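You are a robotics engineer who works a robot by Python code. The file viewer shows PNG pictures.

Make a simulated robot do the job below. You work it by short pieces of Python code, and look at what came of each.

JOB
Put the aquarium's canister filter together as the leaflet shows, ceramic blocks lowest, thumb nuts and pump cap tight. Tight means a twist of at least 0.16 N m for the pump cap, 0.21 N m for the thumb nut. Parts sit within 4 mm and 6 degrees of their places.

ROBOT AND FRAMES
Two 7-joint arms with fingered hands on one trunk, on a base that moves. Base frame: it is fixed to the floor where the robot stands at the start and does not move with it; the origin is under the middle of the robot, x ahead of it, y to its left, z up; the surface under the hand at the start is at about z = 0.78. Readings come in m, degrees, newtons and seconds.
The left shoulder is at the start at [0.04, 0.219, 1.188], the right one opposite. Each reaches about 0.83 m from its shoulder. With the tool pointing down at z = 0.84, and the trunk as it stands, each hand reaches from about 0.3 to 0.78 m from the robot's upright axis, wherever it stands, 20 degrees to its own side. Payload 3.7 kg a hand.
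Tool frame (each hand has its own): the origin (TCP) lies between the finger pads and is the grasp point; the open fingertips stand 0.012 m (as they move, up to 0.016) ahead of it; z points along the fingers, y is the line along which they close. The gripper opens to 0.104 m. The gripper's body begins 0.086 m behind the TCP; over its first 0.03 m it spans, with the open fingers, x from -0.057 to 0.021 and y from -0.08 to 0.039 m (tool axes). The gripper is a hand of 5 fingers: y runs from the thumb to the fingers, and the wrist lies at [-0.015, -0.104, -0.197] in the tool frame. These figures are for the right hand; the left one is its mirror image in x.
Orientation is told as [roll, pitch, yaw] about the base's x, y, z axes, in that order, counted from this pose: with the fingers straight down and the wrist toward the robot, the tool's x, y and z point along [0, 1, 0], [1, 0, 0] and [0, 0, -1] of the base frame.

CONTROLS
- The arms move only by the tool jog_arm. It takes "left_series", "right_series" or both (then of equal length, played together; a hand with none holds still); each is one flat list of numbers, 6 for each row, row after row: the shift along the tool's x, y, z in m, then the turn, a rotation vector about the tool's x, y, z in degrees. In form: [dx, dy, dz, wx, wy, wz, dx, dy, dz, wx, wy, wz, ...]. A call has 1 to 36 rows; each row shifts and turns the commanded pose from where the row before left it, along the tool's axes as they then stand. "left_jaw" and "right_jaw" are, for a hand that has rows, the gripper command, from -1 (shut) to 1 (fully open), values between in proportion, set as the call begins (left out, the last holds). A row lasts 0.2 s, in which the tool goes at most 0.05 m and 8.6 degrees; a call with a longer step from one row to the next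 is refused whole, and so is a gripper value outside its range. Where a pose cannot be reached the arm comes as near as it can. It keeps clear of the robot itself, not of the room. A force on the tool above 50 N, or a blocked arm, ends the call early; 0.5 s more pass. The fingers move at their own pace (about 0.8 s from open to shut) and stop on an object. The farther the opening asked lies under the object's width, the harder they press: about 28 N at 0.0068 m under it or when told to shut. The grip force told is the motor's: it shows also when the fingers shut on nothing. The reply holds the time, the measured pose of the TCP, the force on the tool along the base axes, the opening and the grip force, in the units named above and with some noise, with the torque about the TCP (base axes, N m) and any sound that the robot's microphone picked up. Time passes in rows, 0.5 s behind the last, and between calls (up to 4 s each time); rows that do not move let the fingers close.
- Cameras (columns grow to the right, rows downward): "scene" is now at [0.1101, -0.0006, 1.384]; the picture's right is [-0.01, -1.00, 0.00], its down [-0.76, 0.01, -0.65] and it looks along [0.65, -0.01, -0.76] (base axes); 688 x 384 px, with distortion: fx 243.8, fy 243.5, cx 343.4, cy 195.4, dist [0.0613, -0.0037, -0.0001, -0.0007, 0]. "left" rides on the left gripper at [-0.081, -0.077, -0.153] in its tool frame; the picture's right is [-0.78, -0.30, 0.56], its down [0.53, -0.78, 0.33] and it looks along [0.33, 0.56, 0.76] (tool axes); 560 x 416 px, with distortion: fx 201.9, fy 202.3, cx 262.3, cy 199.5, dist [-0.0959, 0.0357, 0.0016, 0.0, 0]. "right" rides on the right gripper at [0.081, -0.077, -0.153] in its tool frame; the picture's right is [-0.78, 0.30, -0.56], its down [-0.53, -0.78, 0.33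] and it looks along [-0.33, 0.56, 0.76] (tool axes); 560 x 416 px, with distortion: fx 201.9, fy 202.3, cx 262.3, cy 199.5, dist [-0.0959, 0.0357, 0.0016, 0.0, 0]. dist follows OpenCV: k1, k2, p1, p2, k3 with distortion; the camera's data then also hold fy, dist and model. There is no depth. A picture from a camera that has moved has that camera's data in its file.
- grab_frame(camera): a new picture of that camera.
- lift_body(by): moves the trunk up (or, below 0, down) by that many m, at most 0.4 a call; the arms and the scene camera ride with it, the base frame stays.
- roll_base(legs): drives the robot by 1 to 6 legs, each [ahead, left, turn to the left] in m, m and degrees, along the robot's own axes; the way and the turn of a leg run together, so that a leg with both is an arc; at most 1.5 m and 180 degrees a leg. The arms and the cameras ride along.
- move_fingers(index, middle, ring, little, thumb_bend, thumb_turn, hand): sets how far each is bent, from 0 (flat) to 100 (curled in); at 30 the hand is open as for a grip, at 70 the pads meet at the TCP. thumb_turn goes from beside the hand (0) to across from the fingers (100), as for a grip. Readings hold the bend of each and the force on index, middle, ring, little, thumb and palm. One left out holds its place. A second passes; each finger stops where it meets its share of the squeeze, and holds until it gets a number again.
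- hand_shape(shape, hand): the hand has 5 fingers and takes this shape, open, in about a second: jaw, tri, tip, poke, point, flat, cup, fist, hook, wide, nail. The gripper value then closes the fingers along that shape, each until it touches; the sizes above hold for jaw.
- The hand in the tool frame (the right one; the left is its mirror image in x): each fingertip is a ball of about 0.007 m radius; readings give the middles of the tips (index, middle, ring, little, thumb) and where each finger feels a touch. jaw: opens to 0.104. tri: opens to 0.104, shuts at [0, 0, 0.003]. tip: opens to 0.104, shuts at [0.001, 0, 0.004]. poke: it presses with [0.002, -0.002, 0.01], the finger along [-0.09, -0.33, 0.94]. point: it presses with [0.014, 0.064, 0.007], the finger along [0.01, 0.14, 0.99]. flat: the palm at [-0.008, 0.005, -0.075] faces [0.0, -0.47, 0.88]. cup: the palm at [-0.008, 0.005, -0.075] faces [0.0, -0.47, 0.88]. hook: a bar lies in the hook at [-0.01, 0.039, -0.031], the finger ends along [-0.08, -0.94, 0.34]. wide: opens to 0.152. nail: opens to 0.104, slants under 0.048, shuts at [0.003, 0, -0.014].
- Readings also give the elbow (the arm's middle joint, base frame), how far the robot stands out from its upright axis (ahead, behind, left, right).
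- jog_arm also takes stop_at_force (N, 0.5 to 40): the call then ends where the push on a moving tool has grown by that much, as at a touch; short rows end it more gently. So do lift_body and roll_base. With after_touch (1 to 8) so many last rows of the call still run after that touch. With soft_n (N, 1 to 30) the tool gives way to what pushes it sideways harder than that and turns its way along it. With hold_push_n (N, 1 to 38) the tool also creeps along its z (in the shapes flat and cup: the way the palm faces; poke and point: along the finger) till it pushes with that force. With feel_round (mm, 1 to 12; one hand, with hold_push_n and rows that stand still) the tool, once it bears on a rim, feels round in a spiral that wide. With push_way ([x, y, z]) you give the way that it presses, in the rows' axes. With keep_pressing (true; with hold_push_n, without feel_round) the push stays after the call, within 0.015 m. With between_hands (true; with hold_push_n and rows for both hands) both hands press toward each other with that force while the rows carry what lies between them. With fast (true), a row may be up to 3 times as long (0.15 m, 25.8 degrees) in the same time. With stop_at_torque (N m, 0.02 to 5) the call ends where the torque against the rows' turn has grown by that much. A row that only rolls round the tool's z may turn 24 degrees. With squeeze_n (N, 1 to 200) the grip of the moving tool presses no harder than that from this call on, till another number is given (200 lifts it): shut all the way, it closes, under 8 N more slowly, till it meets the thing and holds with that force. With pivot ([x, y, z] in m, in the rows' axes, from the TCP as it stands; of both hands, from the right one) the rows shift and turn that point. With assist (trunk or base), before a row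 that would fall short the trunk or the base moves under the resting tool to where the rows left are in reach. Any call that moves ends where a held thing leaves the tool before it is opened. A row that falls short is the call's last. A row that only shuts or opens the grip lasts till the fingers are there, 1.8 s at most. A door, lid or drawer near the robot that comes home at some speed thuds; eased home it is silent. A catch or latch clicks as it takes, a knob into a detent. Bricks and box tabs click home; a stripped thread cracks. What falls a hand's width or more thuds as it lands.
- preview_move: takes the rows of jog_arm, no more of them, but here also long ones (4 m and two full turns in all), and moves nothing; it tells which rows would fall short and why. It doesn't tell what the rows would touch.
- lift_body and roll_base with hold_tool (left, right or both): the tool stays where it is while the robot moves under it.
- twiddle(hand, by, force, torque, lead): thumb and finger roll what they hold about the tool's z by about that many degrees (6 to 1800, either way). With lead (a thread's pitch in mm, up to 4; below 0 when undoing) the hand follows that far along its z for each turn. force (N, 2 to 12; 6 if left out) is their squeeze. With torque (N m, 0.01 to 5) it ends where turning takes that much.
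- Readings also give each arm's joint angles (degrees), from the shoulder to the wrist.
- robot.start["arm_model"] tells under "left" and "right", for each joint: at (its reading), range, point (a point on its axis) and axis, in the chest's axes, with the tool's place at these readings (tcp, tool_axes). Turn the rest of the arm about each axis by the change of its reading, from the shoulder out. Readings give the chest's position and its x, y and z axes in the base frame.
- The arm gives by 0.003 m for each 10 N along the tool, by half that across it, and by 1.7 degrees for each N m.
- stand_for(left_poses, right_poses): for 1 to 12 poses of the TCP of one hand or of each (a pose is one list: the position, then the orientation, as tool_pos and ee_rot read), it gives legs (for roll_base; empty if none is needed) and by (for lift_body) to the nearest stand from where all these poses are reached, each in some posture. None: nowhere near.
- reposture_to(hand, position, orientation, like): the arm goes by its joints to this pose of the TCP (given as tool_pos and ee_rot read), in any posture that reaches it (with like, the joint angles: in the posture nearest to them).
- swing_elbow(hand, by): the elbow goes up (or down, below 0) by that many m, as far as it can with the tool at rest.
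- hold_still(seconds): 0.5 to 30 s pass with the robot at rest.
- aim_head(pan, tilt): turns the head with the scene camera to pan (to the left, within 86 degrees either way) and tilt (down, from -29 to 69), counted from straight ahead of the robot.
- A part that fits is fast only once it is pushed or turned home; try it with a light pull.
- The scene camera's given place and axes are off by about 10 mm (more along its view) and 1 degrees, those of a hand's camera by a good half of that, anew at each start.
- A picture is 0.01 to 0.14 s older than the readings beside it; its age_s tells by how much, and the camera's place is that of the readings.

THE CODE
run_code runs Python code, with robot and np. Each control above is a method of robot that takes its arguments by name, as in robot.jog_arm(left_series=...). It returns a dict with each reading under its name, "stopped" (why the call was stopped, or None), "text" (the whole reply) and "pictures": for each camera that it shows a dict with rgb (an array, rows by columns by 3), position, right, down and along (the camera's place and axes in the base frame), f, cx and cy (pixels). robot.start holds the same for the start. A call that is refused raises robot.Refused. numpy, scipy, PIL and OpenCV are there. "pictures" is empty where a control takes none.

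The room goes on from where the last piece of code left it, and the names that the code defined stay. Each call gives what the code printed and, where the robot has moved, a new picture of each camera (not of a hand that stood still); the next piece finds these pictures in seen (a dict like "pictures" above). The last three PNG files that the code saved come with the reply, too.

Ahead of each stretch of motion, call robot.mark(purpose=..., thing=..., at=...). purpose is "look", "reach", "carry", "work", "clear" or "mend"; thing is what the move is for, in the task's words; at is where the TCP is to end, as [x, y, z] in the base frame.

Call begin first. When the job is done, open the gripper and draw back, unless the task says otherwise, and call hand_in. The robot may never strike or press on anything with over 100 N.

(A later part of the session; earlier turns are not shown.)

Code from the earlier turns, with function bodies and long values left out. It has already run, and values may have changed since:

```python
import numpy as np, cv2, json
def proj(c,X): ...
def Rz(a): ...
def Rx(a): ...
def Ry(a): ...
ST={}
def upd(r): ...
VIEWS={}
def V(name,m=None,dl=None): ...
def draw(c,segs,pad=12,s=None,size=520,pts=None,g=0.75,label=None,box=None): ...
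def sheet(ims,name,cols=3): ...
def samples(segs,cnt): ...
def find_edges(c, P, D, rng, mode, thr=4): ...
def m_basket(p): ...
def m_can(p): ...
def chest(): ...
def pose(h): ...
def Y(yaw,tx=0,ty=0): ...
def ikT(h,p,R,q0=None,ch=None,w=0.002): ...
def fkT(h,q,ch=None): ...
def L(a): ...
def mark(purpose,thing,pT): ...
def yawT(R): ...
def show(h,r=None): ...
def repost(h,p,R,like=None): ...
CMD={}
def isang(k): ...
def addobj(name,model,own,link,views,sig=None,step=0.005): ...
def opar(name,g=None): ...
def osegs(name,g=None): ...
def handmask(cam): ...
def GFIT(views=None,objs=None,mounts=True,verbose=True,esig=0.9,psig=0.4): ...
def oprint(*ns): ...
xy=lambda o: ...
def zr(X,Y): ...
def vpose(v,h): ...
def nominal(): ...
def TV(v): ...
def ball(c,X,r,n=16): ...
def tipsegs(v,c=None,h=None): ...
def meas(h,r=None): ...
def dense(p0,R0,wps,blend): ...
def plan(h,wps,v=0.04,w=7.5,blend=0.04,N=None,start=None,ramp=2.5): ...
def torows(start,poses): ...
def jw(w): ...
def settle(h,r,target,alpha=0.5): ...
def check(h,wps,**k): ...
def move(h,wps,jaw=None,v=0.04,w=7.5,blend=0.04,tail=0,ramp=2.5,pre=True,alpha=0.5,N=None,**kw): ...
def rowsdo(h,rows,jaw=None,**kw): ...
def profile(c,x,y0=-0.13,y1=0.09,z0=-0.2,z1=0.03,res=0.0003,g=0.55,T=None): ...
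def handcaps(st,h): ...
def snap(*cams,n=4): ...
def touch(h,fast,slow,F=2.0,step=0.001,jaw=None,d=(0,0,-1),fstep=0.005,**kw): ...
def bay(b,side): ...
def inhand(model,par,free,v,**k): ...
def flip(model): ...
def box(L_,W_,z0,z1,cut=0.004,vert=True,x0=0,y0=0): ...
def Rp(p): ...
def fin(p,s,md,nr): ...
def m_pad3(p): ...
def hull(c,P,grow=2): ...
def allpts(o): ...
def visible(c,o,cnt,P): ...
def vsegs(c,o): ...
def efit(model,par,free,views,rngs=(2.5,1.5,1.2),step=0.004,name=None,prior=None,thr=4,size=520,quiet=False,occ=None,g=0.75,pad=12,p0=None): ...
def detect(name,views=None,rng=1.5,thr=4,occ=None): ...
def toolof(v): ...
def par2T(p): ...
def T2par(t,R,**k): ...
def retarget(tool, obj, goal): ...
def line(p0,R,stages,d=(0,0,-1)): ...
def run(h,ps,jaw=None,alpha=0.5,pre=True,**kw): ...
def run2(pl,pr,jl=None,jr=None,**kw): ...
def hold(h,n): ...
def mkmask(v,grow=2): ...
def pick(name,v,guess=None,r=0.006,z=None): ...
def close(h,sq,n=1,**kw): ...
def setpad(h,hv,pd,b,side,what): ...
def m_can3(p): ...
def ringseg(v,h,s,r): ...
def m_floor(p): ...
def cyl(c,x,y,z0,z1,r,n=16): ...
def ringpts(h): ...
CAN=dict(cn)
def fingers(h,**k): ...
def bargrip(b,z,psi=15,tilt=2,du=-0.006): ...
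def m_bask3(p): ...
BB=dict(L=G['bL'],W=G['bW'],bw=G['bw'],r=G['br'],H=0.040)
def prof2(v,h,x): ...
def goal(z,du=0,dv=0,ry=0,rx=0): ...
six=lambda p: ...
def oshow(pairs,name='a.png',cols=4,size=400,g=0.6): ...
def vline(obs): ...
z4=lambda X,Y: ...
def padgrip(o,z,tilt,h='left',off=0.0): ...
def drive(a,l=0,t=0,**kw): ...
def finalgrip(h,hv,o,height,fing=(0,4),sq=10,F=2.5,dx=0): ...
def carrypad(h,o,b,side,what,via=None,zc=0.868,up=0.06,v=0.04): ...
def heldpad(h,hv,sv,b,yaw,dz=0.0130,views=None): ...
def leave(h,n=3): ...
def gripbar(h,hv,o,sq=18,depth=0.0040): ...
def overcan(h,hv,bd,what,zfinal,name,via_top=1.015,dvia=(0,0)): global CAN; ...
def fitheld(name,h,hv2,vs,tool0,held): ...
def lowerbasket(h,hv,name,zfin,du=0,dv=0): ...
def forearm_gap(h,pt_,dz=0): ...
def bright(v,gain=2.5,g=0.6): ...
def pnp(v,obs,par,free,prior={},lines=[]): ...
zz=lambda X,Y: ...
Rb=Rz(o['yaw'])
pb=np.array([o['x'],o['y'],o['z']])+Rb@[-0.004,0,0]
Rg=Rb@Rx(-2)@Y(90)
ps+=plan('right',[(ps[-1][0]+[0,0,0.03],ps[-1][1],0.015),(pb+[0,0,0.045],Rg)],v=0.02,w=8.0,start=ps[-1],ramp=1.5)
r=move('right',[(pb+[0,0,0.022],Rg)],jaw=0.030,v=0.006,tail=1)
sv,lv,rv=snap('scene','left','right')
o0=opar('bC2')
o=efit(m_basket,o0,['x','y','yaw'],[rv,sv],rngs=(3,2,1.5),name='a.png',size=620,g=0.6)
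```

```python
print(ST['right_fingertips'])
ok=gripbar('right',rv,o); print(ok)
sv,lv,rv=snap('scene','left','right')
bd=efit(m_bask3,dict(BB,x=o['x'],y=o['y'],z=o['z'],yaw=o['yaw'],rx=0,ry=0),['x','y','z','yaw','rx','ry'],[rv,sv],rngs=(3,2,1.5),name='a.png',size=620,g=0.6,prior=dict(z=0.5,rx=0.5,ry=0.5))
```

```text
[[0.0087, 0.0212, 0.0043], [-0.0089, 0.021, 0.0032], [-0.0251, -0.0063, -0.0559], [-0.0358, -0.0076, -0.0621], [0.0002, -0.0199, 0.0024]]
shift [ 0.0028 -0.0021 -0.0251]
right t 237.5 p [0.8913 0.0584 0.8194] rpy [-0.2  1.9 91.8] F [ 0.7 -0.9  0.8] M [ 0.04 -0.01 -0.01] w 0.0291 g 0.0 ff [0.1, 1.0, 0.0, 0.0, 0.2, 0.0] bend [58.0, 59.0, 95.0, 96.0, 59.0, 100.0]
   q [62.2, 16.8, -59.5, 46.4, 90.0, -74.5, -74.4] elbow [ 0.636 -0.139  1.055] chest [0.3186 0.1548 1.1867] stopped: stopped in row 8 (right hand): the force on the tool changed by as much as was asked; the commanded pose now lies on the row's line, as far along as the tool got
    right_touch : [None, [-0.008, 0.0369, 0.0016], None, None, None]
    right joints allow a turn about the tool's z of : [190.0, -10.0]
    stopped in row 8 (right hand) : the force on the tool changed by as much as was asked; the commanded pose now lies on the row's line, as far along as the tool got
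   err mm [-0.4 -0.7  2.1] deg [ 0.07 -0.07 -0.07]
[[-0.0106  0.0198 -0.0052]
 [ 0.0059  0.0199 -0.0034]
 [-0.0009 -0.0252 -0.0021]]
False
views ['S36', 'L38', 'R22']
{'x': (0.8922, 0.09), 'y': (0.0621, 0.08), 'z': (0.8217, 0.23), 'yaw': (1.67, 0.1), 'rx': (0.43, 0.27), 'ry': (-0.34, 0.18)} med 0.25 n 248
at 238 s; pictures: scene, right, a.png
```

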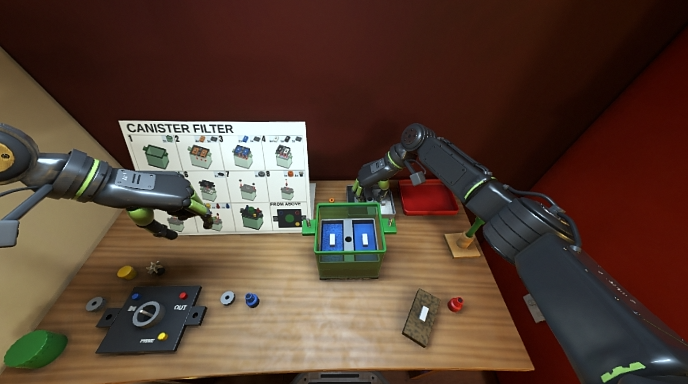

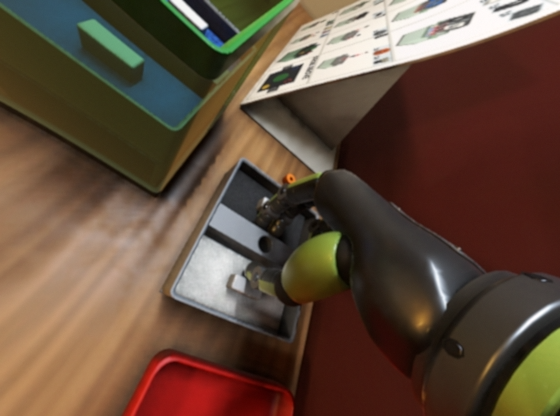

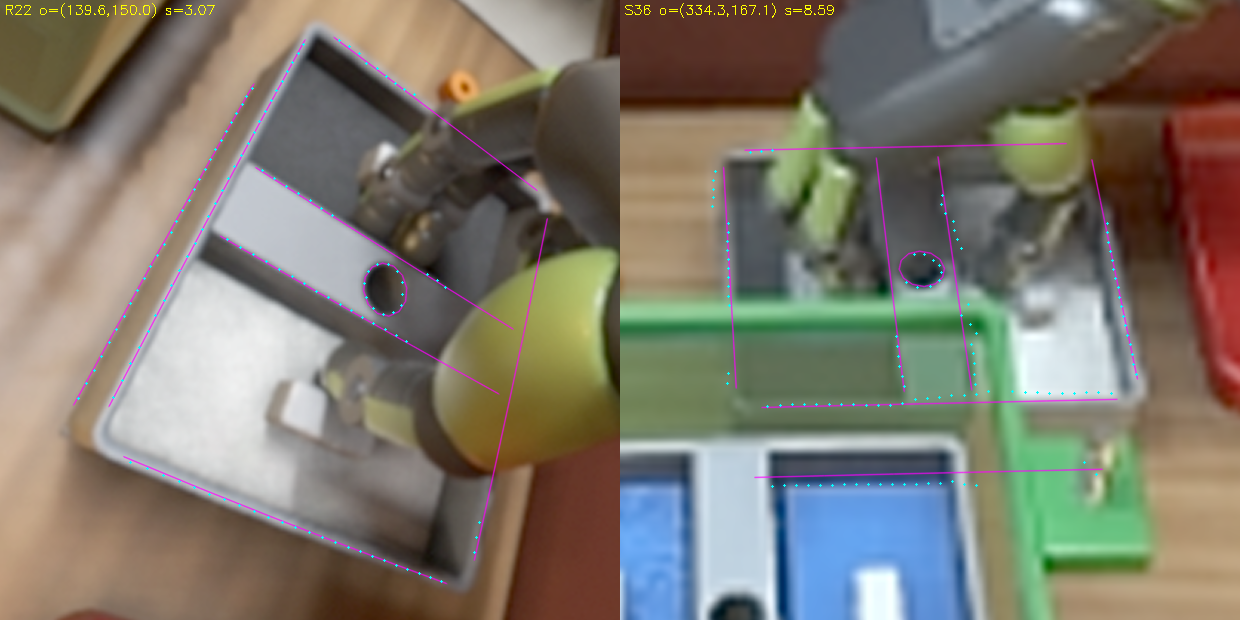

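```python
p0,R0_=CMD['right']
ps=[(p0,R0_),(p0+[0,0.0012,0],R0_),(p0+[0.0004,0.0018,-0.0012],R0_),(p0+[0.0006,0.002,-0.0025],R0_)]
r=run('right',ps,jaw=0.0245,stop_at_force=3.0)
r=close('right',18)
sv,lv,rv=snap('scene','left','right')
bd=efit(m_bask3,dict(BB,x=o['x'],y=o['y'],z=o['z'],yaw=o['yaw'],rx=0,ry=0),['x','y','z','yaw','rx','ry'],[rv,sv],rngs=(3,2,1.5),name='a.png',size=620,g=0.6,prior=dict(z=0.5,rx=0.5,ry=0.5))
tp,tR=toolof(rv); print((np.array(ST['right_fingertips'])@tR.T+tp-[bd['x'],bd['y'],bd['z']]).round(4))
```

```text
right t 239.7 p [0.8917 0.0616 0.8202] rpy [-0.   1.9 92. ] F [0.6 0.4 1.3] M [ 0.08 -0.05 -0.02] w 0.0237 g 0.1 ff [0.0, 1.6, 0.0, 0.0, 0.0, 0.0] bend [61.0, 61.0, 95.0, 96.0, 61.0, 100.0]
   q [62.2, 16.5, -59.4, 46.1, 89.9, -74.4, -74.5] elbow [ 0.637 -0.138  1.05 ] chest [0.3183 0.1548 1.1868] stopped: stopped in row 4 (right hand): the force on the tool changed by as much as was asked; the commanded pose now lies on the row's line, as far along as the tool got
    right_touch : [None, [-0.009, 0.0347, 0.0022], None, None, None]
    right joints allow a turn about the tool's z of : [190.0, -10.0]
    stopped in row 4 (right hand) : the force on the tool changed by as much as was asked; the commanded pose now lies on the row's line, as far along as the tool got
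   err mm [-0.4  0.   2.3] deg [-0.01  0.07  0.09]
right t 240.8 p [0.8911 0.0605 0.8201] rpy [ 0.1  1.9 92. ] F [-0.1  0.3  0. ] M [0.05 0.02 0.06] w 0.0176 g 17.8 ff [7.6, 9.8, 0.0, 0.0, 15.7, 0.0] bend [63.0, 63.0, 98.0, 99.0, 64.0, 100.0]
   q [62.2, 16.5, -59.4, 46.1, 89.9, -74.4, -74.5] elbow [ 0.635 -0.142  1.051] chest [0.3185 0.1549 1.1867] stopped: None
    left_mean force : [-0.41, 0.26, -0.12]
    right_mean force : [-0.15, 0.1, 1.3]
    right_touch : [[0.0085, 0.0115, 0.0044], [-0.0092, 0.0109, 0.0039], None, None, [0.0, -0.011, 0.0024]]
    right joints allow a turn about the tool's z of : [190.0, -10.0]
   tips [[0.008, 0.0158, 0.0045], [-0.0084, 0.0159, 0.0039], [-0.0252, -0.0078, -0.06], [-0.036, -0.0075, -0.0654], [-0.0003, -0.0159, 0.0035]]
views ['S37', 'L39', 'R23']
{'x': (0.8921, 0.09), 'y': (0.0612, 0.08), 'z': (0.8212, 0.24), 'yaw': (2.07, 0.1), 'rx': (0.49, 0.26), 'ry': (-0.34, 0.18)} med 0.3 n 221
[[-0.01    0.0155 -0.0064]
 [ 0.0064  0.0162 -0.0058]
 [ 0.024  -0.0048  0.0589]
 [ 0.0348 -0.0039  0.0643]
 [-0.0005 -0.0158 -0.0043]]
at 241 s; pictures: scene, right, a.png
```

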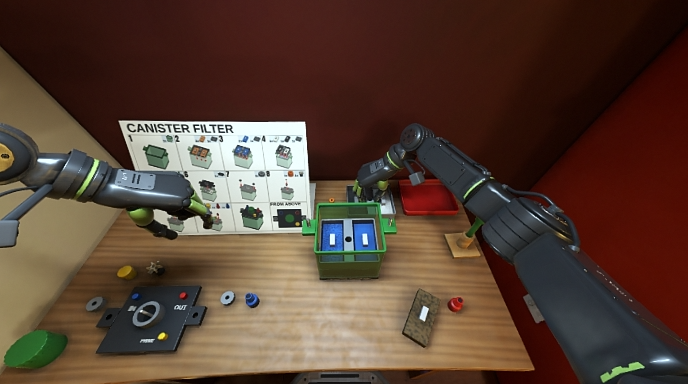

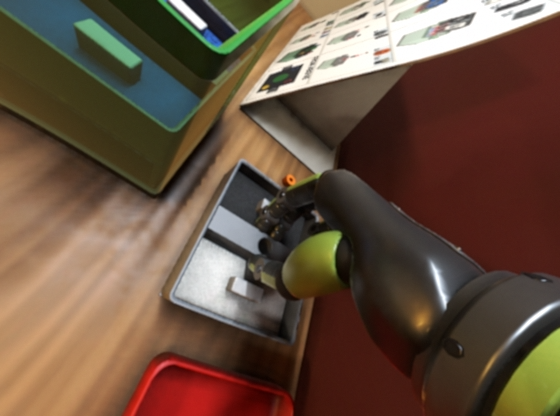

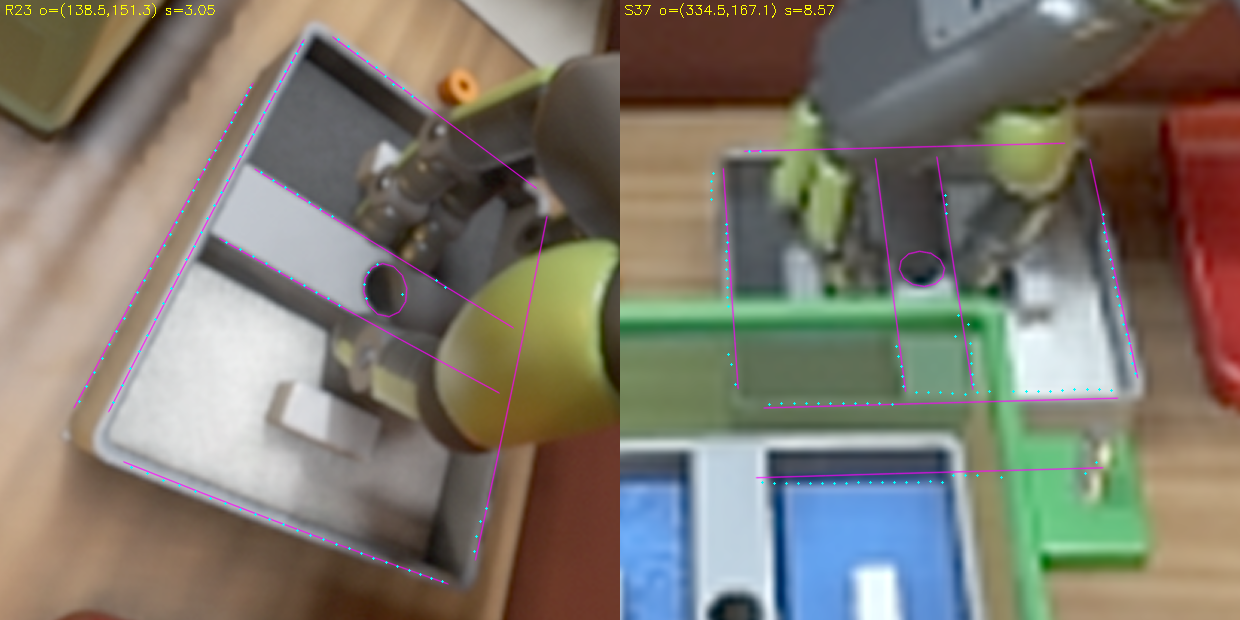

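```python
bd.update(z=0.8207,rx=0,ry=0)
tool0,held,vs,rv=overcan('right',rv,bd,'top media basket with the black and white pads',0.915,'hC')
fitheld('hC','right',rv,vs,tool0,held)
```

```text
right t 244.6 p [0.7279 0.1296 0.987 ] rpy [ 0.1  1.9 90.9] F [-0.   0.1 -2.6] M [0.01 0.   0.01] w 0.0166 g 17.7 ff [7.2, 8.7, 0.0, 0.0, 15.9, 0.0] bend [63.0, 63.0, 100.0, 100.0, 64.0, 100.0]
   q [65.2, 30.5, -58.2, 106.6, 87.3, -80.4, -22.5] elbow [ 0.615 -0.213  1.081] chest [0.3189 0.1564 1.1886] stopped: None
    right_touch : [[0.0088, 0.0108, 0.0046], [-0.0092, 0.0116, 0.0041], None, None, [-0.0015, -0.0098, 0.0036]]
    right joints allow a turn about the tool's z of : [200.0, -160.0]
   err mm [ 1.2  0.8 -0.1] deg [-0.05  0.1  -0.03]
views ['S38', 'L40', 'R24']
{'x': (0.7271, 0.09), 'y': (0.1306, 0.08), 'z': (0.9898, 0.15), 'yaw': (2.36, 0.1), 'rx': (-2.78, 0.17), 'ry': (0.66, 0.14)} med 0.39 n 400
can {'x': (0.7268, 0.3), 'y': (0.1291, 0.3), 'yaw': (0.9, 0.1)}
hC {'x': (0.7284, 0.5), 'y': (0.1312, 0.5), 'z': (0.9883, 0.9), 'yaw': (2.67, 0.3), 'rx': (-2.33, 0.5), 'ry': (0.92, 0.4)}
[array([-0.12, -0.09,  0.01, -0.01,  0.01,  0.  ]), array([ 0.71,  0.38,  0.01,  0.02, -0.04, -0.02]), array([ 0.75,  0.41,  0.36,  0.01, -0.03, -0.  ])]
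at 245 s; pictures: scene, right, a.png
```

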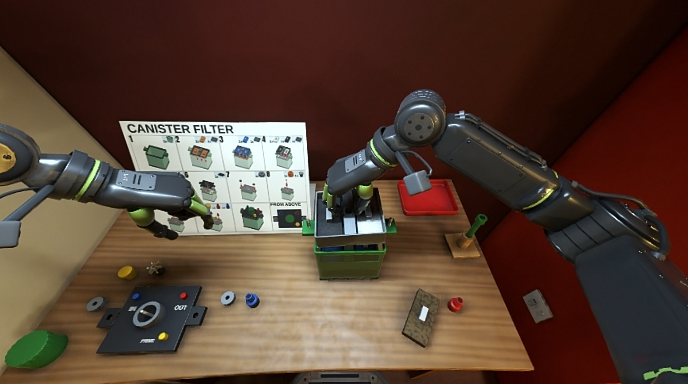

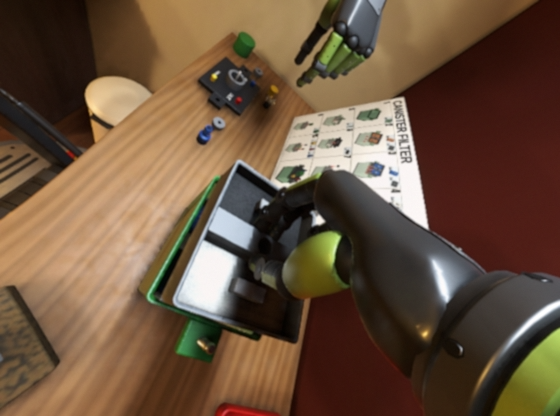

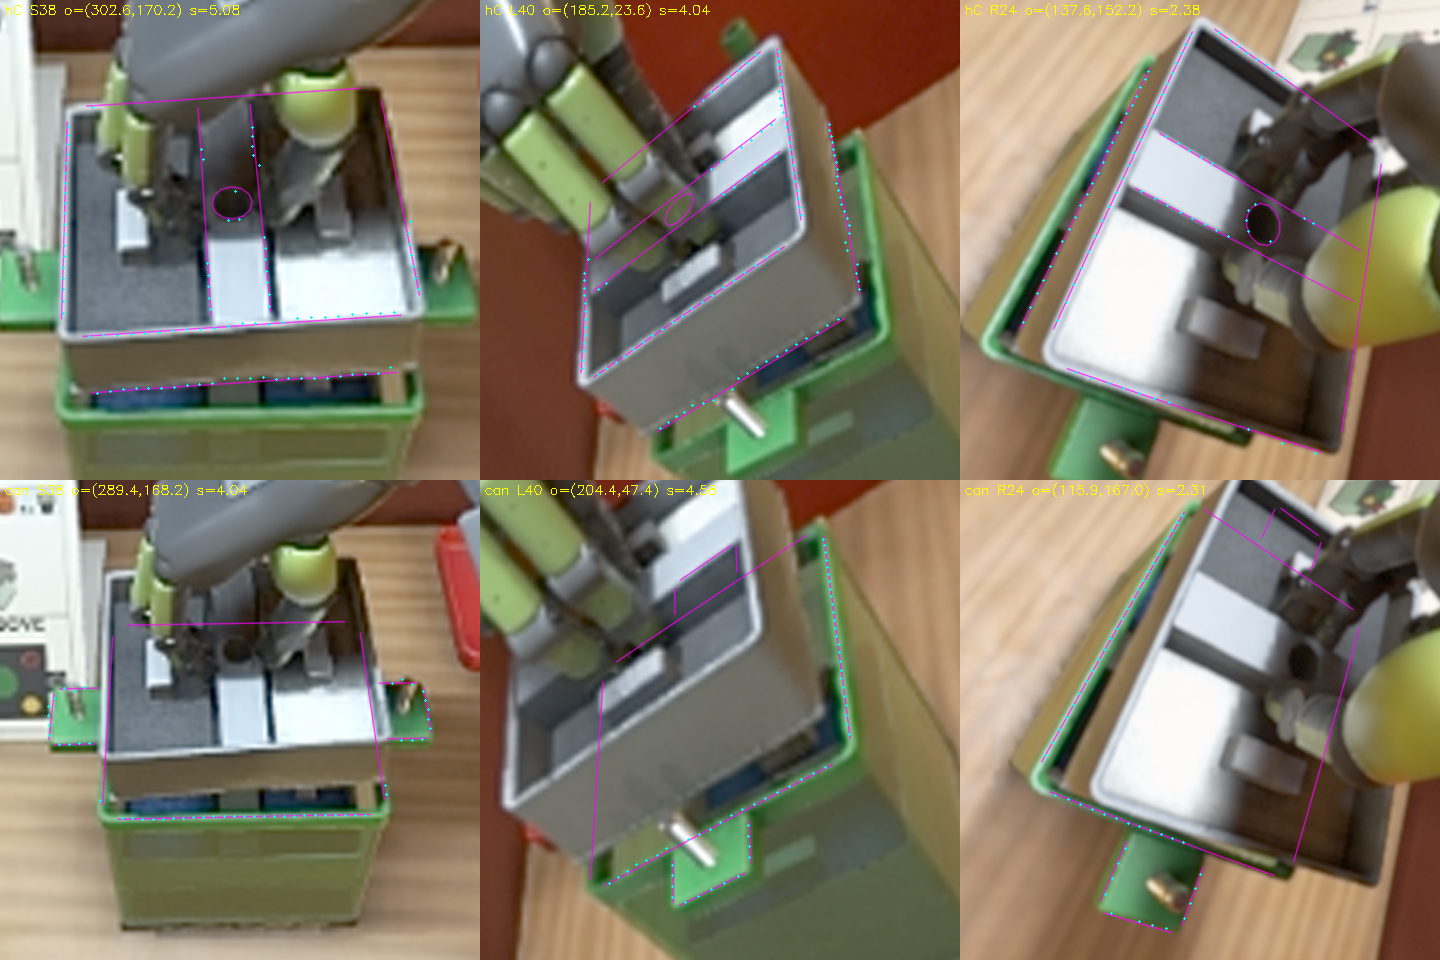

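```python
r,t=lowerbasket('right',rv,'hC',0.915)
sv,lv,rv=snap('scene','left','right')
```

```text
[0.72507433 0.12949834 0.98071859] [-0.7 -0.4 89. ]
right t 247.6 p [0.7256 0.1291 0.9662] rpy [-0.9 -0.4 89.1] F [ 2.4  0.7 -0.4] M [-0.02  0.07  0.01] w 0.0168 g 18.2 ff [8.3, 8.6, 0.1, 0.0, 16.6, 0.1] bend [64.0, 63.0, 100.0, 100.0, 64.0, 100.0]
   q [61.1, 32.6, -58.1, 108.7, 84.5, -76.1, -23.0] elbow [ 0.604 -0.223  1.065] chest [0.319  0.1564 1.1886] stopped: stopped in row 12 (right hand): the force on the tool changed by as much as was asked; the commanded pose now lies on the row's line, as far along as the tool got
    right_touch : [[0.009, 0.0105, 0.0037], [-0.0089, 0.0113, 0.0036], None, None, [-0.0013, -0.0099, 0.0029]]
    right joints allow a turn about the tool's z of : [170.0, -160.0]
    stopped in row 12 (right hand) : the force on the tool changed by as much as was asked; the commanded pose now lies on the row's line, as far along as the tool got
   err mm [ 0.8 -0.4 56.9] deg [-0.05 -0.1   0.07]
basket top [0.7276 0.1288 0.9679]
views ['S39', 'L41', 'R25']
at 248 s; pictures: scene, right
```

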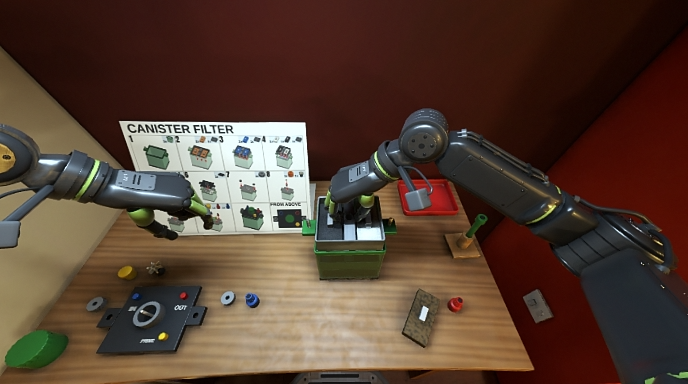

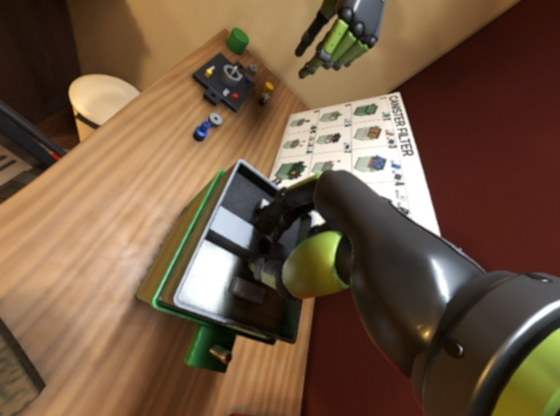

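```python
pe=T2par(*retarget(par2T(opar('hC')),toolof('R24'),toolof(rv)),**BB); print(six(pe))
b2=efit(m_bask3,pe,['x','y','z','yaw','rx','ry'],[sv,lv,rv],rngs=(4,3,2,1.5),size=520,g=0.55,name='a.png')
c2=efit(m_can3,opar('can'),['x','y','yaw'],[sv,lv,rv],rngs=(2,1.5),size=520,g=0.55,name='b.png',occ=[allpts(m_bask3(b2))])
print(CAN)
```

```text
{'x': 0.7277544585393566, 'y': 0.12876353463750223, 'z': 0.9681682119328094, 'yaw': 0.984623793750834, 'rx': -0.06999527581223891, 'ry': -0.031216342396682882}
{'x': (0.7276, 0.08), 'y': (0.1291, 0.1), 'z': (0.9677, 0.15), 'yaw': (0.74, 0.11), 'rx': (0.03, 0.16), 'ry': (2.97, 0.15)} med 0.32 n 379
{'x': (0.7279, 0.22), 'y': (0.1283, 0.11), 'yaw': (1.19, 0.14)} med 0.35 n 80
{'x': 0.7268135981520804, 'y': 0.129109762711527, 'z': 0.9324302285242516, 'yaw': 0.9022028488031469, 'L': 0.12294238881948648, 'W': 0.14318052006733734, 'll': 0.03555734009641742, 'ly': 0.10204295105682105, 'lz': 0.0}
at 248 s; pictures: a.png, b.png
```

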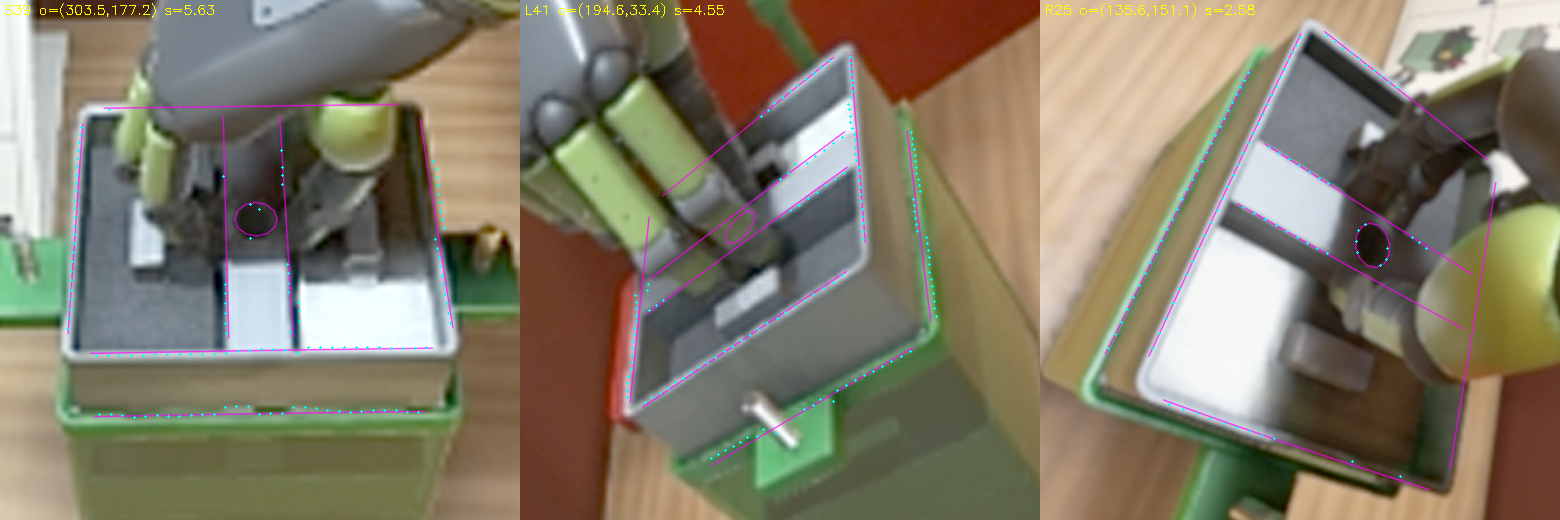

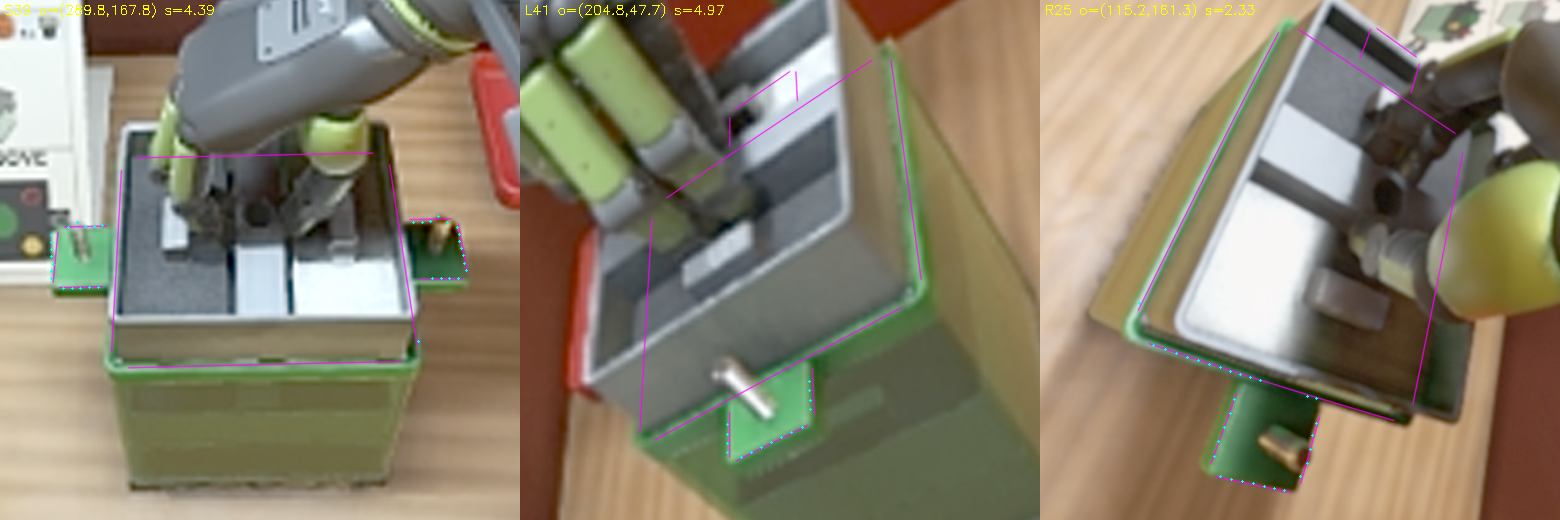

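```python
CMD['right']=toolof(rv); toolh=CMD['right']; heldb=par2T(b2)
def bpose(xb,zb,ry,y=0.1289,yaw=0.95):
    R=Rz(yaw)@Ry(ry); return retarget(toolh,heldb,(np.array([xb,y,zb])+R@[0,0,0.04],R))
ps=[bpose(0.7266,0.929,2.9),bpose(0.728,0.929,2.7),bpose(0.728,0.9275,2.2),bpose(0.728,0.9255,1.7),bpose(0.7278,0.9235,1.2),bpose(0.7276,0.921,0.8),bpose(0.7275,0.918,0.5)]
ps+=line(*ps[-1],[(0.038,0.005),(0.009,0.0013)])
mark('carry','top media basket with the black and white pads',ps[-1][0])
r=run('right',ps,stop_at_force=4.0); print(retarget(heldb,toolh,CMD['right'])[0])
sv,lv,rv=snap('scene','left','right')
```

```text
right t 252.4 p [0.7255 0.1296 0.9136] rpy [-3.1 -0.3 89.1] F [ 0.7 -0.2 -0.5] M [ 0.   -0.01  0.04] w 0.0171 g 18.0 ff [8.0, 9.1, 0.1, 0.0, 17.0, 0.0] bend [64.0, 63.0, 100.0, 100.0, 64.0, 100.0]
   q [55.2, 33.6, -60.8, 108.8, 78.2, -70.6, -26.6] elbow [ 0.588 -0.223  1.038] chest [0.3188 0.1563 1.1886] stopped: stopped in row 22 (right hand): the force on the tool changed by as much as was asked; the commanded pose now lies on the row's line, as far along as the tool got
    right_touch : [[0.0091, 0.0112, 0.0026], [-0.0082, 0.0118, 0.0038], None, None, [-0.0002, -0.0112, 0.0034]]
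    right joints allow a turn about the tool's z of : [100.0, -170.0]
    stopped in row 22 (right hand) : the force on the tool changed by as much as was asked; the commanded pose now lies on the row's line, as far along as the tool got
   err mm [-0.7  0.4  3.3] deg [-0.06  0.23 -0.18]
[0.72714341 0.12930642 0.91426974]
views ['S40', 'L42', 'R26']
at 252 s; pictures: scene, right
```

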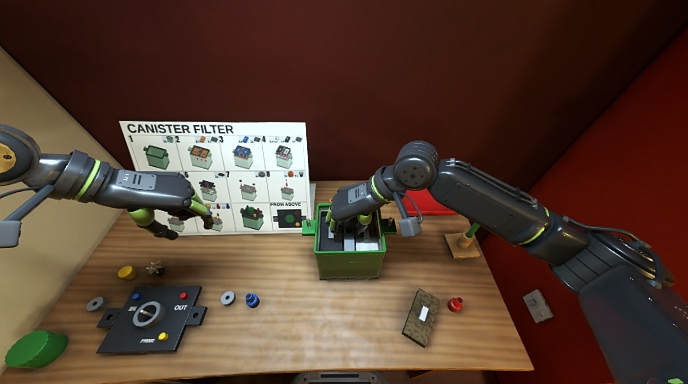

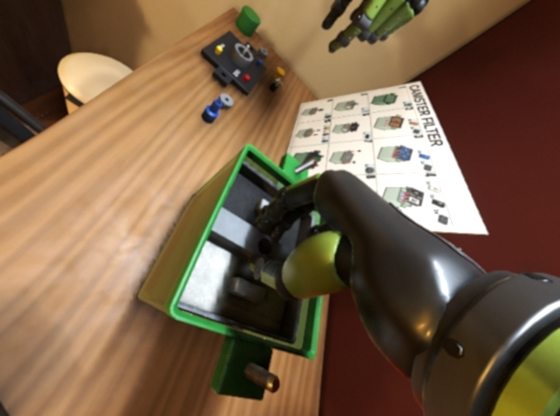

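```python
pe=T2par(*retarget(heldb,toolh,toolof(rv)),**BB)
b3=efit(m_basket,pe,['x','y','z','yaw','rx','ry'],[sv,lv,rv],rngs=(2,1.5),size=420,g=0.5,name='a.png',occ=None)
P=np.array([[0.757,-0.174,0.921],[0.757,-0.174,0.781]])
lst=[]
for v in VIEWS:
    c=V(v); q=proj(c,P); h_,w_=c['rgb'].shape[:2]
    d=(P-c['position'])@c['along'] if 'position' in c else None
    if (q[:,0]>5).all() and (q[:,0]<w_-5).all() and (q[:,1]>5).all() and (q[:,1]<h_-5).all(): lst.append((v,q.round(0).tolist(),None if d is None else d.round(2)))
for l in lst: print(l)
print(V(rv).keys())
```

```text
{'x': (0.7275, 0.11), 'y': (0.1289, 0.11), 'z': (0.915, 0.18), 'yaw': (0.88, 0.14), 'rx': (-0.27, 0.21), 'ry': (0.37, 0.23)} med 0.25 n 226
('S0', [[481.0, 153.0], [462.0, 186.0]], array([0.71, 0.81]))
('R0', [[312.0, 218.0], [278.0, 230.0]], array([0.5 , 0.61]))
('S1', [[473.0, 198.0], [453.0, 229.0]], array([0.6 , 0.71]))
('R1', [[272.0, 270.0], [237.0, 273.0]], array([0.38, 0.49]))
('S2', [[472.0, 198.0], [452.0, 228.0]], array([0.6 , 0.71]))
('R2', [[334.0, 300.0], [274.0, 297.0]], array([0.28, 0.39]))
('S3', [[472.0, 198.0], [452.0, 228.0]], array([0.6 , 0.71]))
('R3', [[438.0, 300.0], [326.0, 298.0]], array([0.19, 0.3 ]))
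('R4', [[481.0, 305.0], [343.0, 299.0]], array([0.17, 0.27]))
('S4', [[473.0, 198.0], [453.0, 228.0]], array([0.6 , 0.71]))
('S5', [[473.0, 198.0], [453.0, 228.0]], array([0.6 , 0.71]))
('S6', [[473.0, 197.0], [453.0, 228.0]], array([0.6 , 0.71]))
('R7', [[319.0, 316.0], [255.0, 308.0]], array([0.23, 0.33]))
('S7', [[473.0, 197.0], [453.0, 228.0]], array([0.6 , 0.71]))
('L5', [[119.0, 124.0], [174.0, 154.0]], array([0.42, 0.53]))
('S8', [[473.0, 197.0], [453.0, 228.0]], array([0.6 , 0.71]))
('L6', [[111.0, 116.0], [168.0, 150.0]], array([0.41, 0.51]))
('S9', [[473.0, 197.0], [453.0, 228.0]], array([0.6 , 0.71]))
('L7', [[74.0, 173.0], [143.0, 196.0]], array([0.37, 0.48]))
('S10', [[473.0, 197.0], [452.0, 228.0]], array([0.6 , 0.71]))
('L8', [[65.0, 169.0], [138.0, 194.0]], array([0.36, 0.47]))
('S11', [[472.0, 198.0], [452.0, 228.0]], array([0.6 , 0.71]))
('L9', [[180.0, 177.0], [224.0, 199.0]], array([0.43, 0.54]))
('R8', [[320.0, 316.0], [255.0, 308.0]], array([0.23, 0.33]))
('S12', [[473.0, 197.0], [452.0, 228.0]], array([0.6, 0.7]))
('L10', [[103.0, 146.0], [175.0, 177.0]], array([0.31, 0.43]))
('R9', [[319.0, 316.0], [255.0, 308.0]], array([0.23, 0.33]))
('S13', [[472.0, 197.0], [452.0, 228.0]], array([0.6, 0.7]))
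('L11', [[90.0, 139.0], [168.0, 173.0]], array([0.3 , 0.41]))
('R10', [[319.0, 316.0], [255.0, 308.0]], array([0.23, 0.33]))
('S14', [[473.0, 197.0], [453.0, 228.0]], array([0.6 , 0.71]))
('S15', [[482.0, 215.0], [459.0, 245.0]], array([0.56, 0.67]))
('R11', [[284.0, 326.0], [225.0, 313.0]], array([0.2, 0.3]))
('S16', [[481.0, 215.0], [459.0, 245.0]], array([0.56, 0.67]))
('S17', [[482.0, 216.0], [459.0, 245.0]], array([0.56, 0.67]))
('S18', [[481.0, 215.0], [459.0, 245.0]], array([0.56, 0.67]))
('S19', [[482.0, 215.0], [459.0, 245.0]], array([0.56, 0.67]))
('L18', [[155.0, 30.0], [203.0, 77.0]], array([0.42, 0.53]))
('L19', [[146.0, 20.0], [197.0, 70.0]], array([0.41, 0.51]))
('S20', [[481.0, 216.0], [459.0, 245.0]], array([0.56, 0.67]))
('L20', [[222.0, 121.0], [259.0, 154.0]], array([0.41, 0.52]))
('R12', [[285.0, 324.0], [226.0, 311.0]], array([0.2 , 0.31]))
('S21', [[481.0, 216.0], [459.0, 245.0]], array([0.56, 0.67]))
('L21', [[216.0, 115.0], [255.0, 151.0]], array([0.4, 0.5]))
('R13', [[284.0, 324.0], [225.0, 311.0]], array([0.2 , 0.31]))
('S22', [[481.0, 215.0], [459.0, 245.0]], array([0.56, 0.67]))
('L22', [[126.0, 59.0], [174.0, 97.0]], array([0.47, 0.58]))
('S23', [[481.0, 215.0], [459.0, 245.0]], array([0.56, 0.67]))
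('R14', [[285.0, 324.0], [226.0, 312.0]], array([0.2, 0.3]))
('S24', [[481.0, 215.0], [459.0, 245.0]], array([0.56, 0.67]))
('S25', [[481.0, 215.0], [459.0, 245.0]], array([0.56, 0.67]))
('S26', [[481.0, 215.0], [459.0, 245.0]], array([0.56, 0.67]))
('R15', [[285.0, 324.0], [226.0, 312.0]], array([0.2, 0.3]))
('S27', [[481.0, 215.0], [459.0, 245.0]], array([0.56, 0.67]))
('S28', [[481.0, 215.0], [459.0, 245.0]], array([0.56, 0.67]))
('R16', [[285.0, 324.0], [226.0, 312.0]], array([0.2, 0.3]))
('S29', [[481.0, 216.0], [459.0, 245.0]], array([0.56, 0.67]))
('S30', [[482.0, 215.0], [459.0, 245.0]], array([0.56, 0.67]))
('S31', [[481.0, 215.0], [459.0, 245.0]], array([0.56, 0.67]))
('R17', [[285.0, 323.0], [226.0, 311.0]], array([0.2 , 0.31]))
('S32', [[481.0, 215.0], [459.0, 245.0]], array([0.56, 0.67]))
('S33', [[482.0, 215.0], [459.0, 245.0]], array([0.56, 0.67]))
('L35', [[247.0, 32.0], [273.0, 72.0]], array([0.53, 0.63]))
('S34', [[481.0, 217.0], [459.0, 246.0]], array([0.56, 0.67]))
('L36', [[247.0, 31.0], [274.0, 71.0]], array([0.53, 0.63]))
('S35', [[482.0, 217.0], [459.0, 246.0]], array([0.56, 0.67]))
('L37', [[248.0, 32.0], [274.0, 71.0]], array([0.53, 0.63]))
('S36', [[482.0, 217.0], [459.0, 246.0]], array([0.56, 0.67]))
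('L38', [[248.0, 32.0], [274.0, 71.0]], array([0.53, 0.63]))
('S37', [[482.0, 217.0], [459.0, 246.0]], array([0.56, 0.67]))
('L39', [[248.0, 32.0], [274.0, 71.0]], array([0.53, 0.63]))
('S38', [[481.0, 217.0], [459.0, 246.0]], array([0.57, 0.67]))
('L40', [[248.0, 31.0], [274.0, 71.0]], array([0.53, 0.63]))
('S39', [[481.0, 217.0], [459.0, 246.0]], array([0.57, 0.67]))
('L41', [[248.0, 32.0], [274.0, 71.0]], array([0.53, 0.63]))
('S40', [[481.0, 217.0], [459.0, 246.0]], array([0.57, 0.67]))
('L42', [[248.0, 32.0], [274.0, 71.0]], array([0.53, 0.63]))
dict_keys(['position', 'right', 'down', 'along', 'f', 'cx', 'cy', 'fy', 'dist', 'model', 'age_s', 'rgb', 'cam', 'p0', 'R0', 'gray', 'dl', 'st', 'mask', 'R'])
at 252 s; pictures: a.png
```

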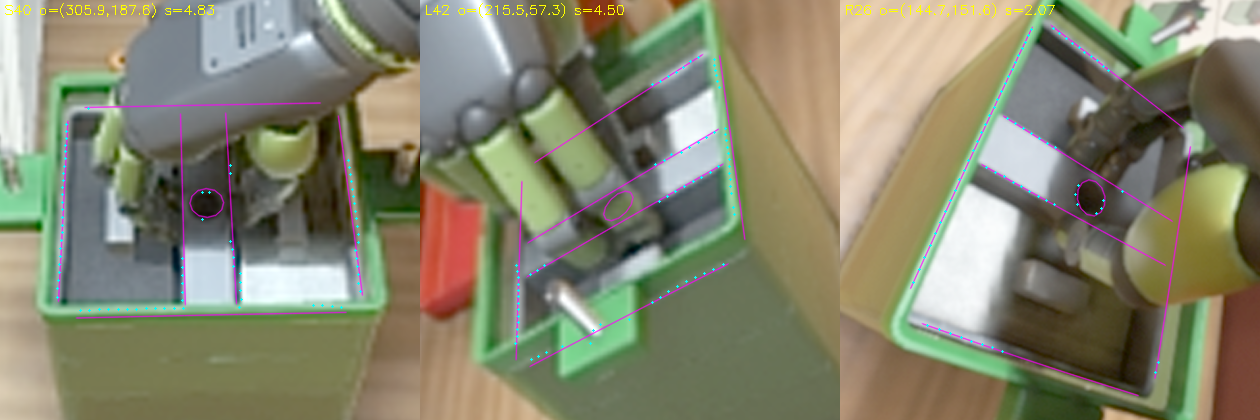

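```python
sg=[np.array([[0.757,-0.174,0.921],[0.757,-0.174,0.781]])]
ims=[]
for v in ['R3','R4','R7','R11','R17','S40']:
    c=V(v); q=proj(c,sg[0]); m=q.mean(0); h_=np.abs(q[0]-q[1]).max()/2*1.35
    ims.append(draw(c,[np.array([[0.757,-0.174,0.921],[0.757,-0.174,0.9211]])],box=(m[0],m[1],h_),label=v,size=520,g=0.6))
sheet(ims,'a.png',3)
import os; print([f for f in os.listdir('.') if f.endswith('.png')])
```

```text
['a.png', 'c.png', 'b.png']
at 252 s; pictures: a.png
```

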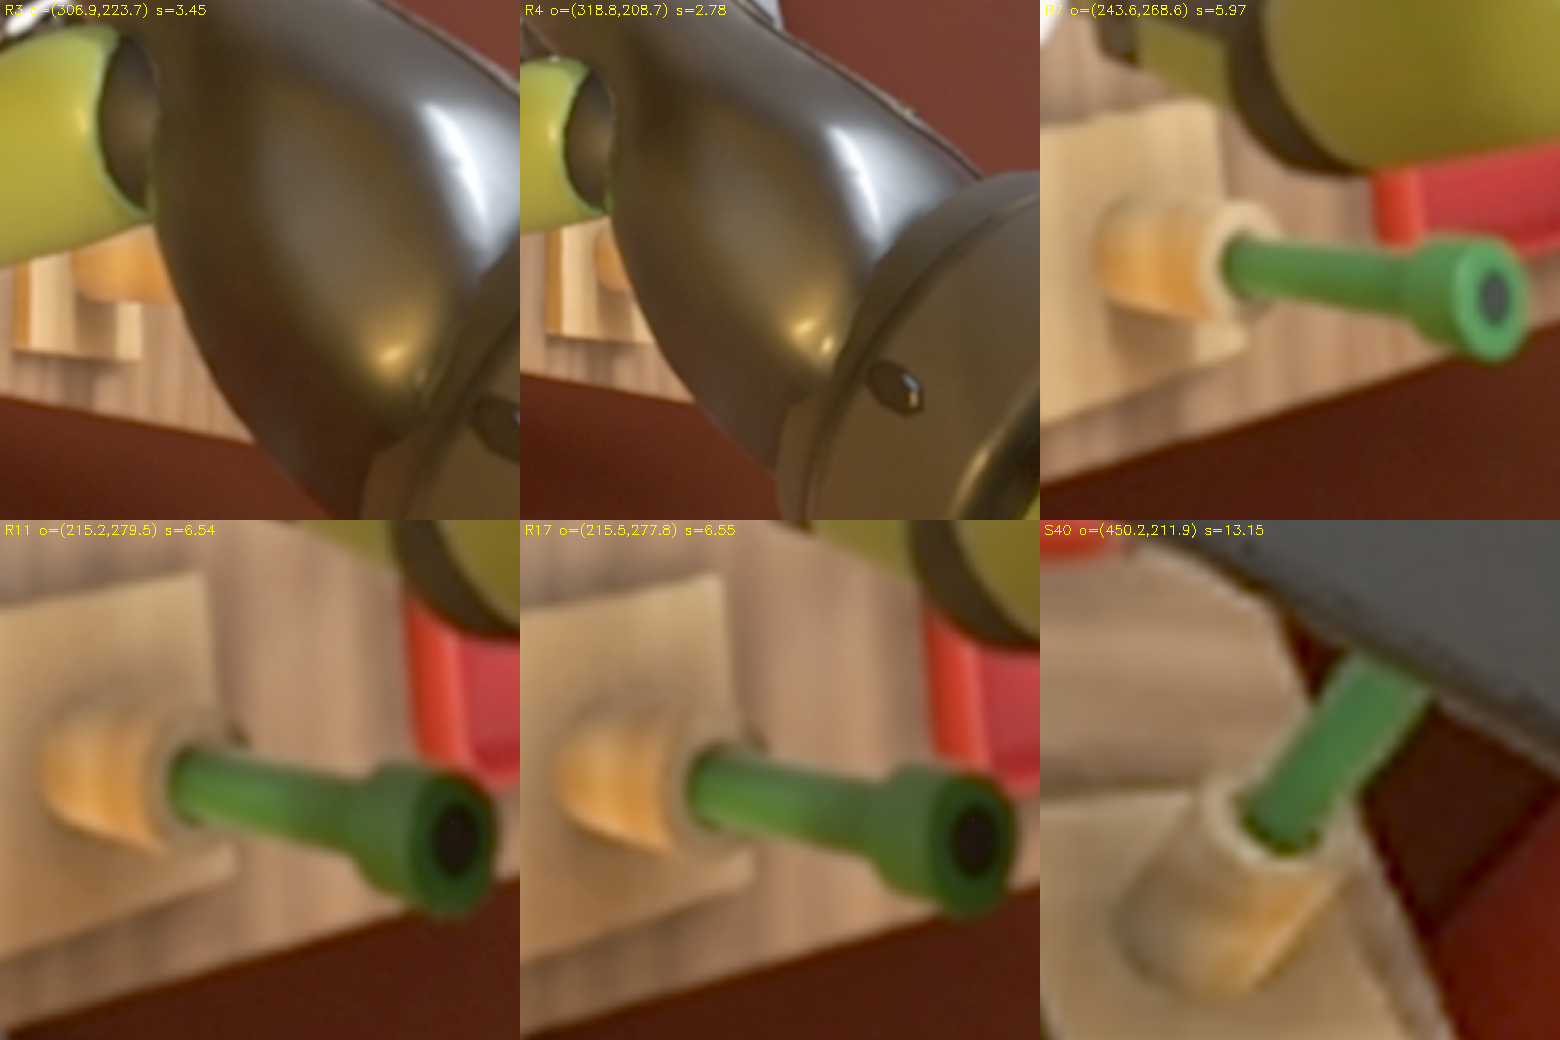

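```python
def rev(p,c,parts,n=8):
    # parts: (kind,r,z0,z1,mode); kind: 'T' full circle at z1, 'S' silhouettes z0..z1, 'F' near half circle at z1, 'B' far half circle at z1
    R=Rz(0)@Ry(p.get('ry',0))@Rx(p.get('rx',0)); t=np.array([p['x'],p['y'],p['z']]); cl=R.T@(c['position']-t)
    a0=np.arctan2(cl[1],cl[0]); D=np.hypot(cl[0],cl[1]); s=[];md=[]
    for k,r,z0,z1,m in parts:
        be=np.arccos(min(0.999,r/D)); pt=lambda a,z:np.array([r*np.cos(a),r*np.sin(a),z])
        if k=='T': A=a0+np.linspace(0,2*np.pi,2*n+1)
        elif k=='F': A=a0+np.linspace(-be,be,n+1)
        elif k=='B': A=a0+np.linspace(be,2*np.pi-be,n+1)
        if k in 'TFB': q=[np.array([pt(A[i],z1),pt(A[i+1],z1)]) for i in range(len(A)-1)]
        elif k=='S': q=[np.array([pt(a0+be,z1),pt(a0+be,z0)]),np.array([pt(a0-be,z0),pt(a0-be,z1)])]
        s+=q; md+=[m]*len(q)
    return [a@R.T+t for a in s],md
def vfit(model,par,free,views,rngs=(2.5,1.5,1.2),step=0.002,name=None,prior=None,thr=4,size=480,g=0.6,pad=10,chan=None,cols=3,quiet=False,p0=None,occ=None):
    par=dict(par); views=[(v,V(v)) if isinstance(v,str) else v for v in views]
    if chan is not None:
        for v,c in views: c['gray']=chan(c['rgb'].astype(np.float32)).astype(np.float32)
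    if occ is not None:
        for v,c in views: c['mask']=(c['mask'] if c.get('mask') is not None else False)|np.any([hull(c,k) for k in occ],0)
    cnts=[[max(1,int(np.linalg.norm(b-a)/step)) for a,b in model(par,c)[0]] for _,c in views]
    sc=np.array([1. if isang(k) else 1000. for k in free]); pp0=np.array([(p0 or {}).get(k,par[k]) for k in free])*sc
    psig=np.array([(prior or {}).get(k,30.) for k in free])/0.6
    for rng in rngs:
        E=[]
        for (_,c),cnt in zip(views,cnts):
            o=model(par,c); P,D=samples(o[0],cnt); E.append(find_edges(c,P,D,rng,np.repeat(o[1],cnt),thr))
        x=np.array([par[k] for k in free])*sc
        def f(x):
            p=dict(par); p.update(zip(free,x/sc))
            return np.concatenate([(((proj(c,samples(model(p,c)[0],cnt)[0])-q)*n).sum(1))[ok] for (_,c),cnt,(q,n,ok) in zip(views,cnts,E)])
        for it in range(6):
            e=f(x); J=np.stack([(f(x+0.01*k)-e)/0.01 for k in np.eye(len(x))],1); w=1/(1+(e/(0.5 if it>1 else rng))**2)
            H=J.T@(w[:,None]*J)+np.diag(1/psig**2); x=x-np.linalg.solve(H,J.T@(w*e)+(x-pp0)/psig**2)
        par.update(zip(free,x/sc))
    sd=np.sqrt(np.diag(np.linalg.inv(H)))*0.6
    if not quiet: print({k:(round(float(par[k]),2 if isang(k) else 4),round(float(e),2)) for k,e in zip(free,sd)},'med',round(float(np.median(np.abs(e))),2),'n',len(e))
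    vfit.ims=[draw(c,model(par,c)[0],pts=q[ok],label=v,size=size,g=g,pad=pad) for (v,c),(q,n,ok) in zip(views,E)]
    if name: sheet(vfit.ims,name,cols)
    return {k:float(v) for k,v in par.items()}
def m_tube(p,c): return rev(p,c,[('T',p['ri'],0,0,0),('B',p['rc'],0,0,0),('S',p['rc'],-p['hc'],0,0),('S',p['rs'],-p['Lv'],-p['hc']-0.012,0)]+([('F',p['rs'],0,-p['Lv'],0)] if p.get('end') else []))
tb=dict(x=0.757,y=-0.174,z=0.921,rx=0,ry=0,ri=0.0045,rc=0.010,hc=0.014,rs=0.0065,Lv=0.085)
tb=vfit(m_tube,tb,['x','y','z','rx','ry','ri','rc','rs'],['R7','R11','R17','S38','S32','S12'],rngs=(3,2,1.5),name='a.png')
```

```text
{'x': (0.759, 0.51), 'y': (-0.1775, 0.2), 'z': (0.9186, 0.59), 'rx': (0.51, 0.26), 'ry': (0.58, 0.58), 'ri': (0.0052, 0.13), 'rc': (0.01, 0.1), 'rs': (0.006, 0.07)} med 0.33 n 386
at 252 s; pictures: a.png
```

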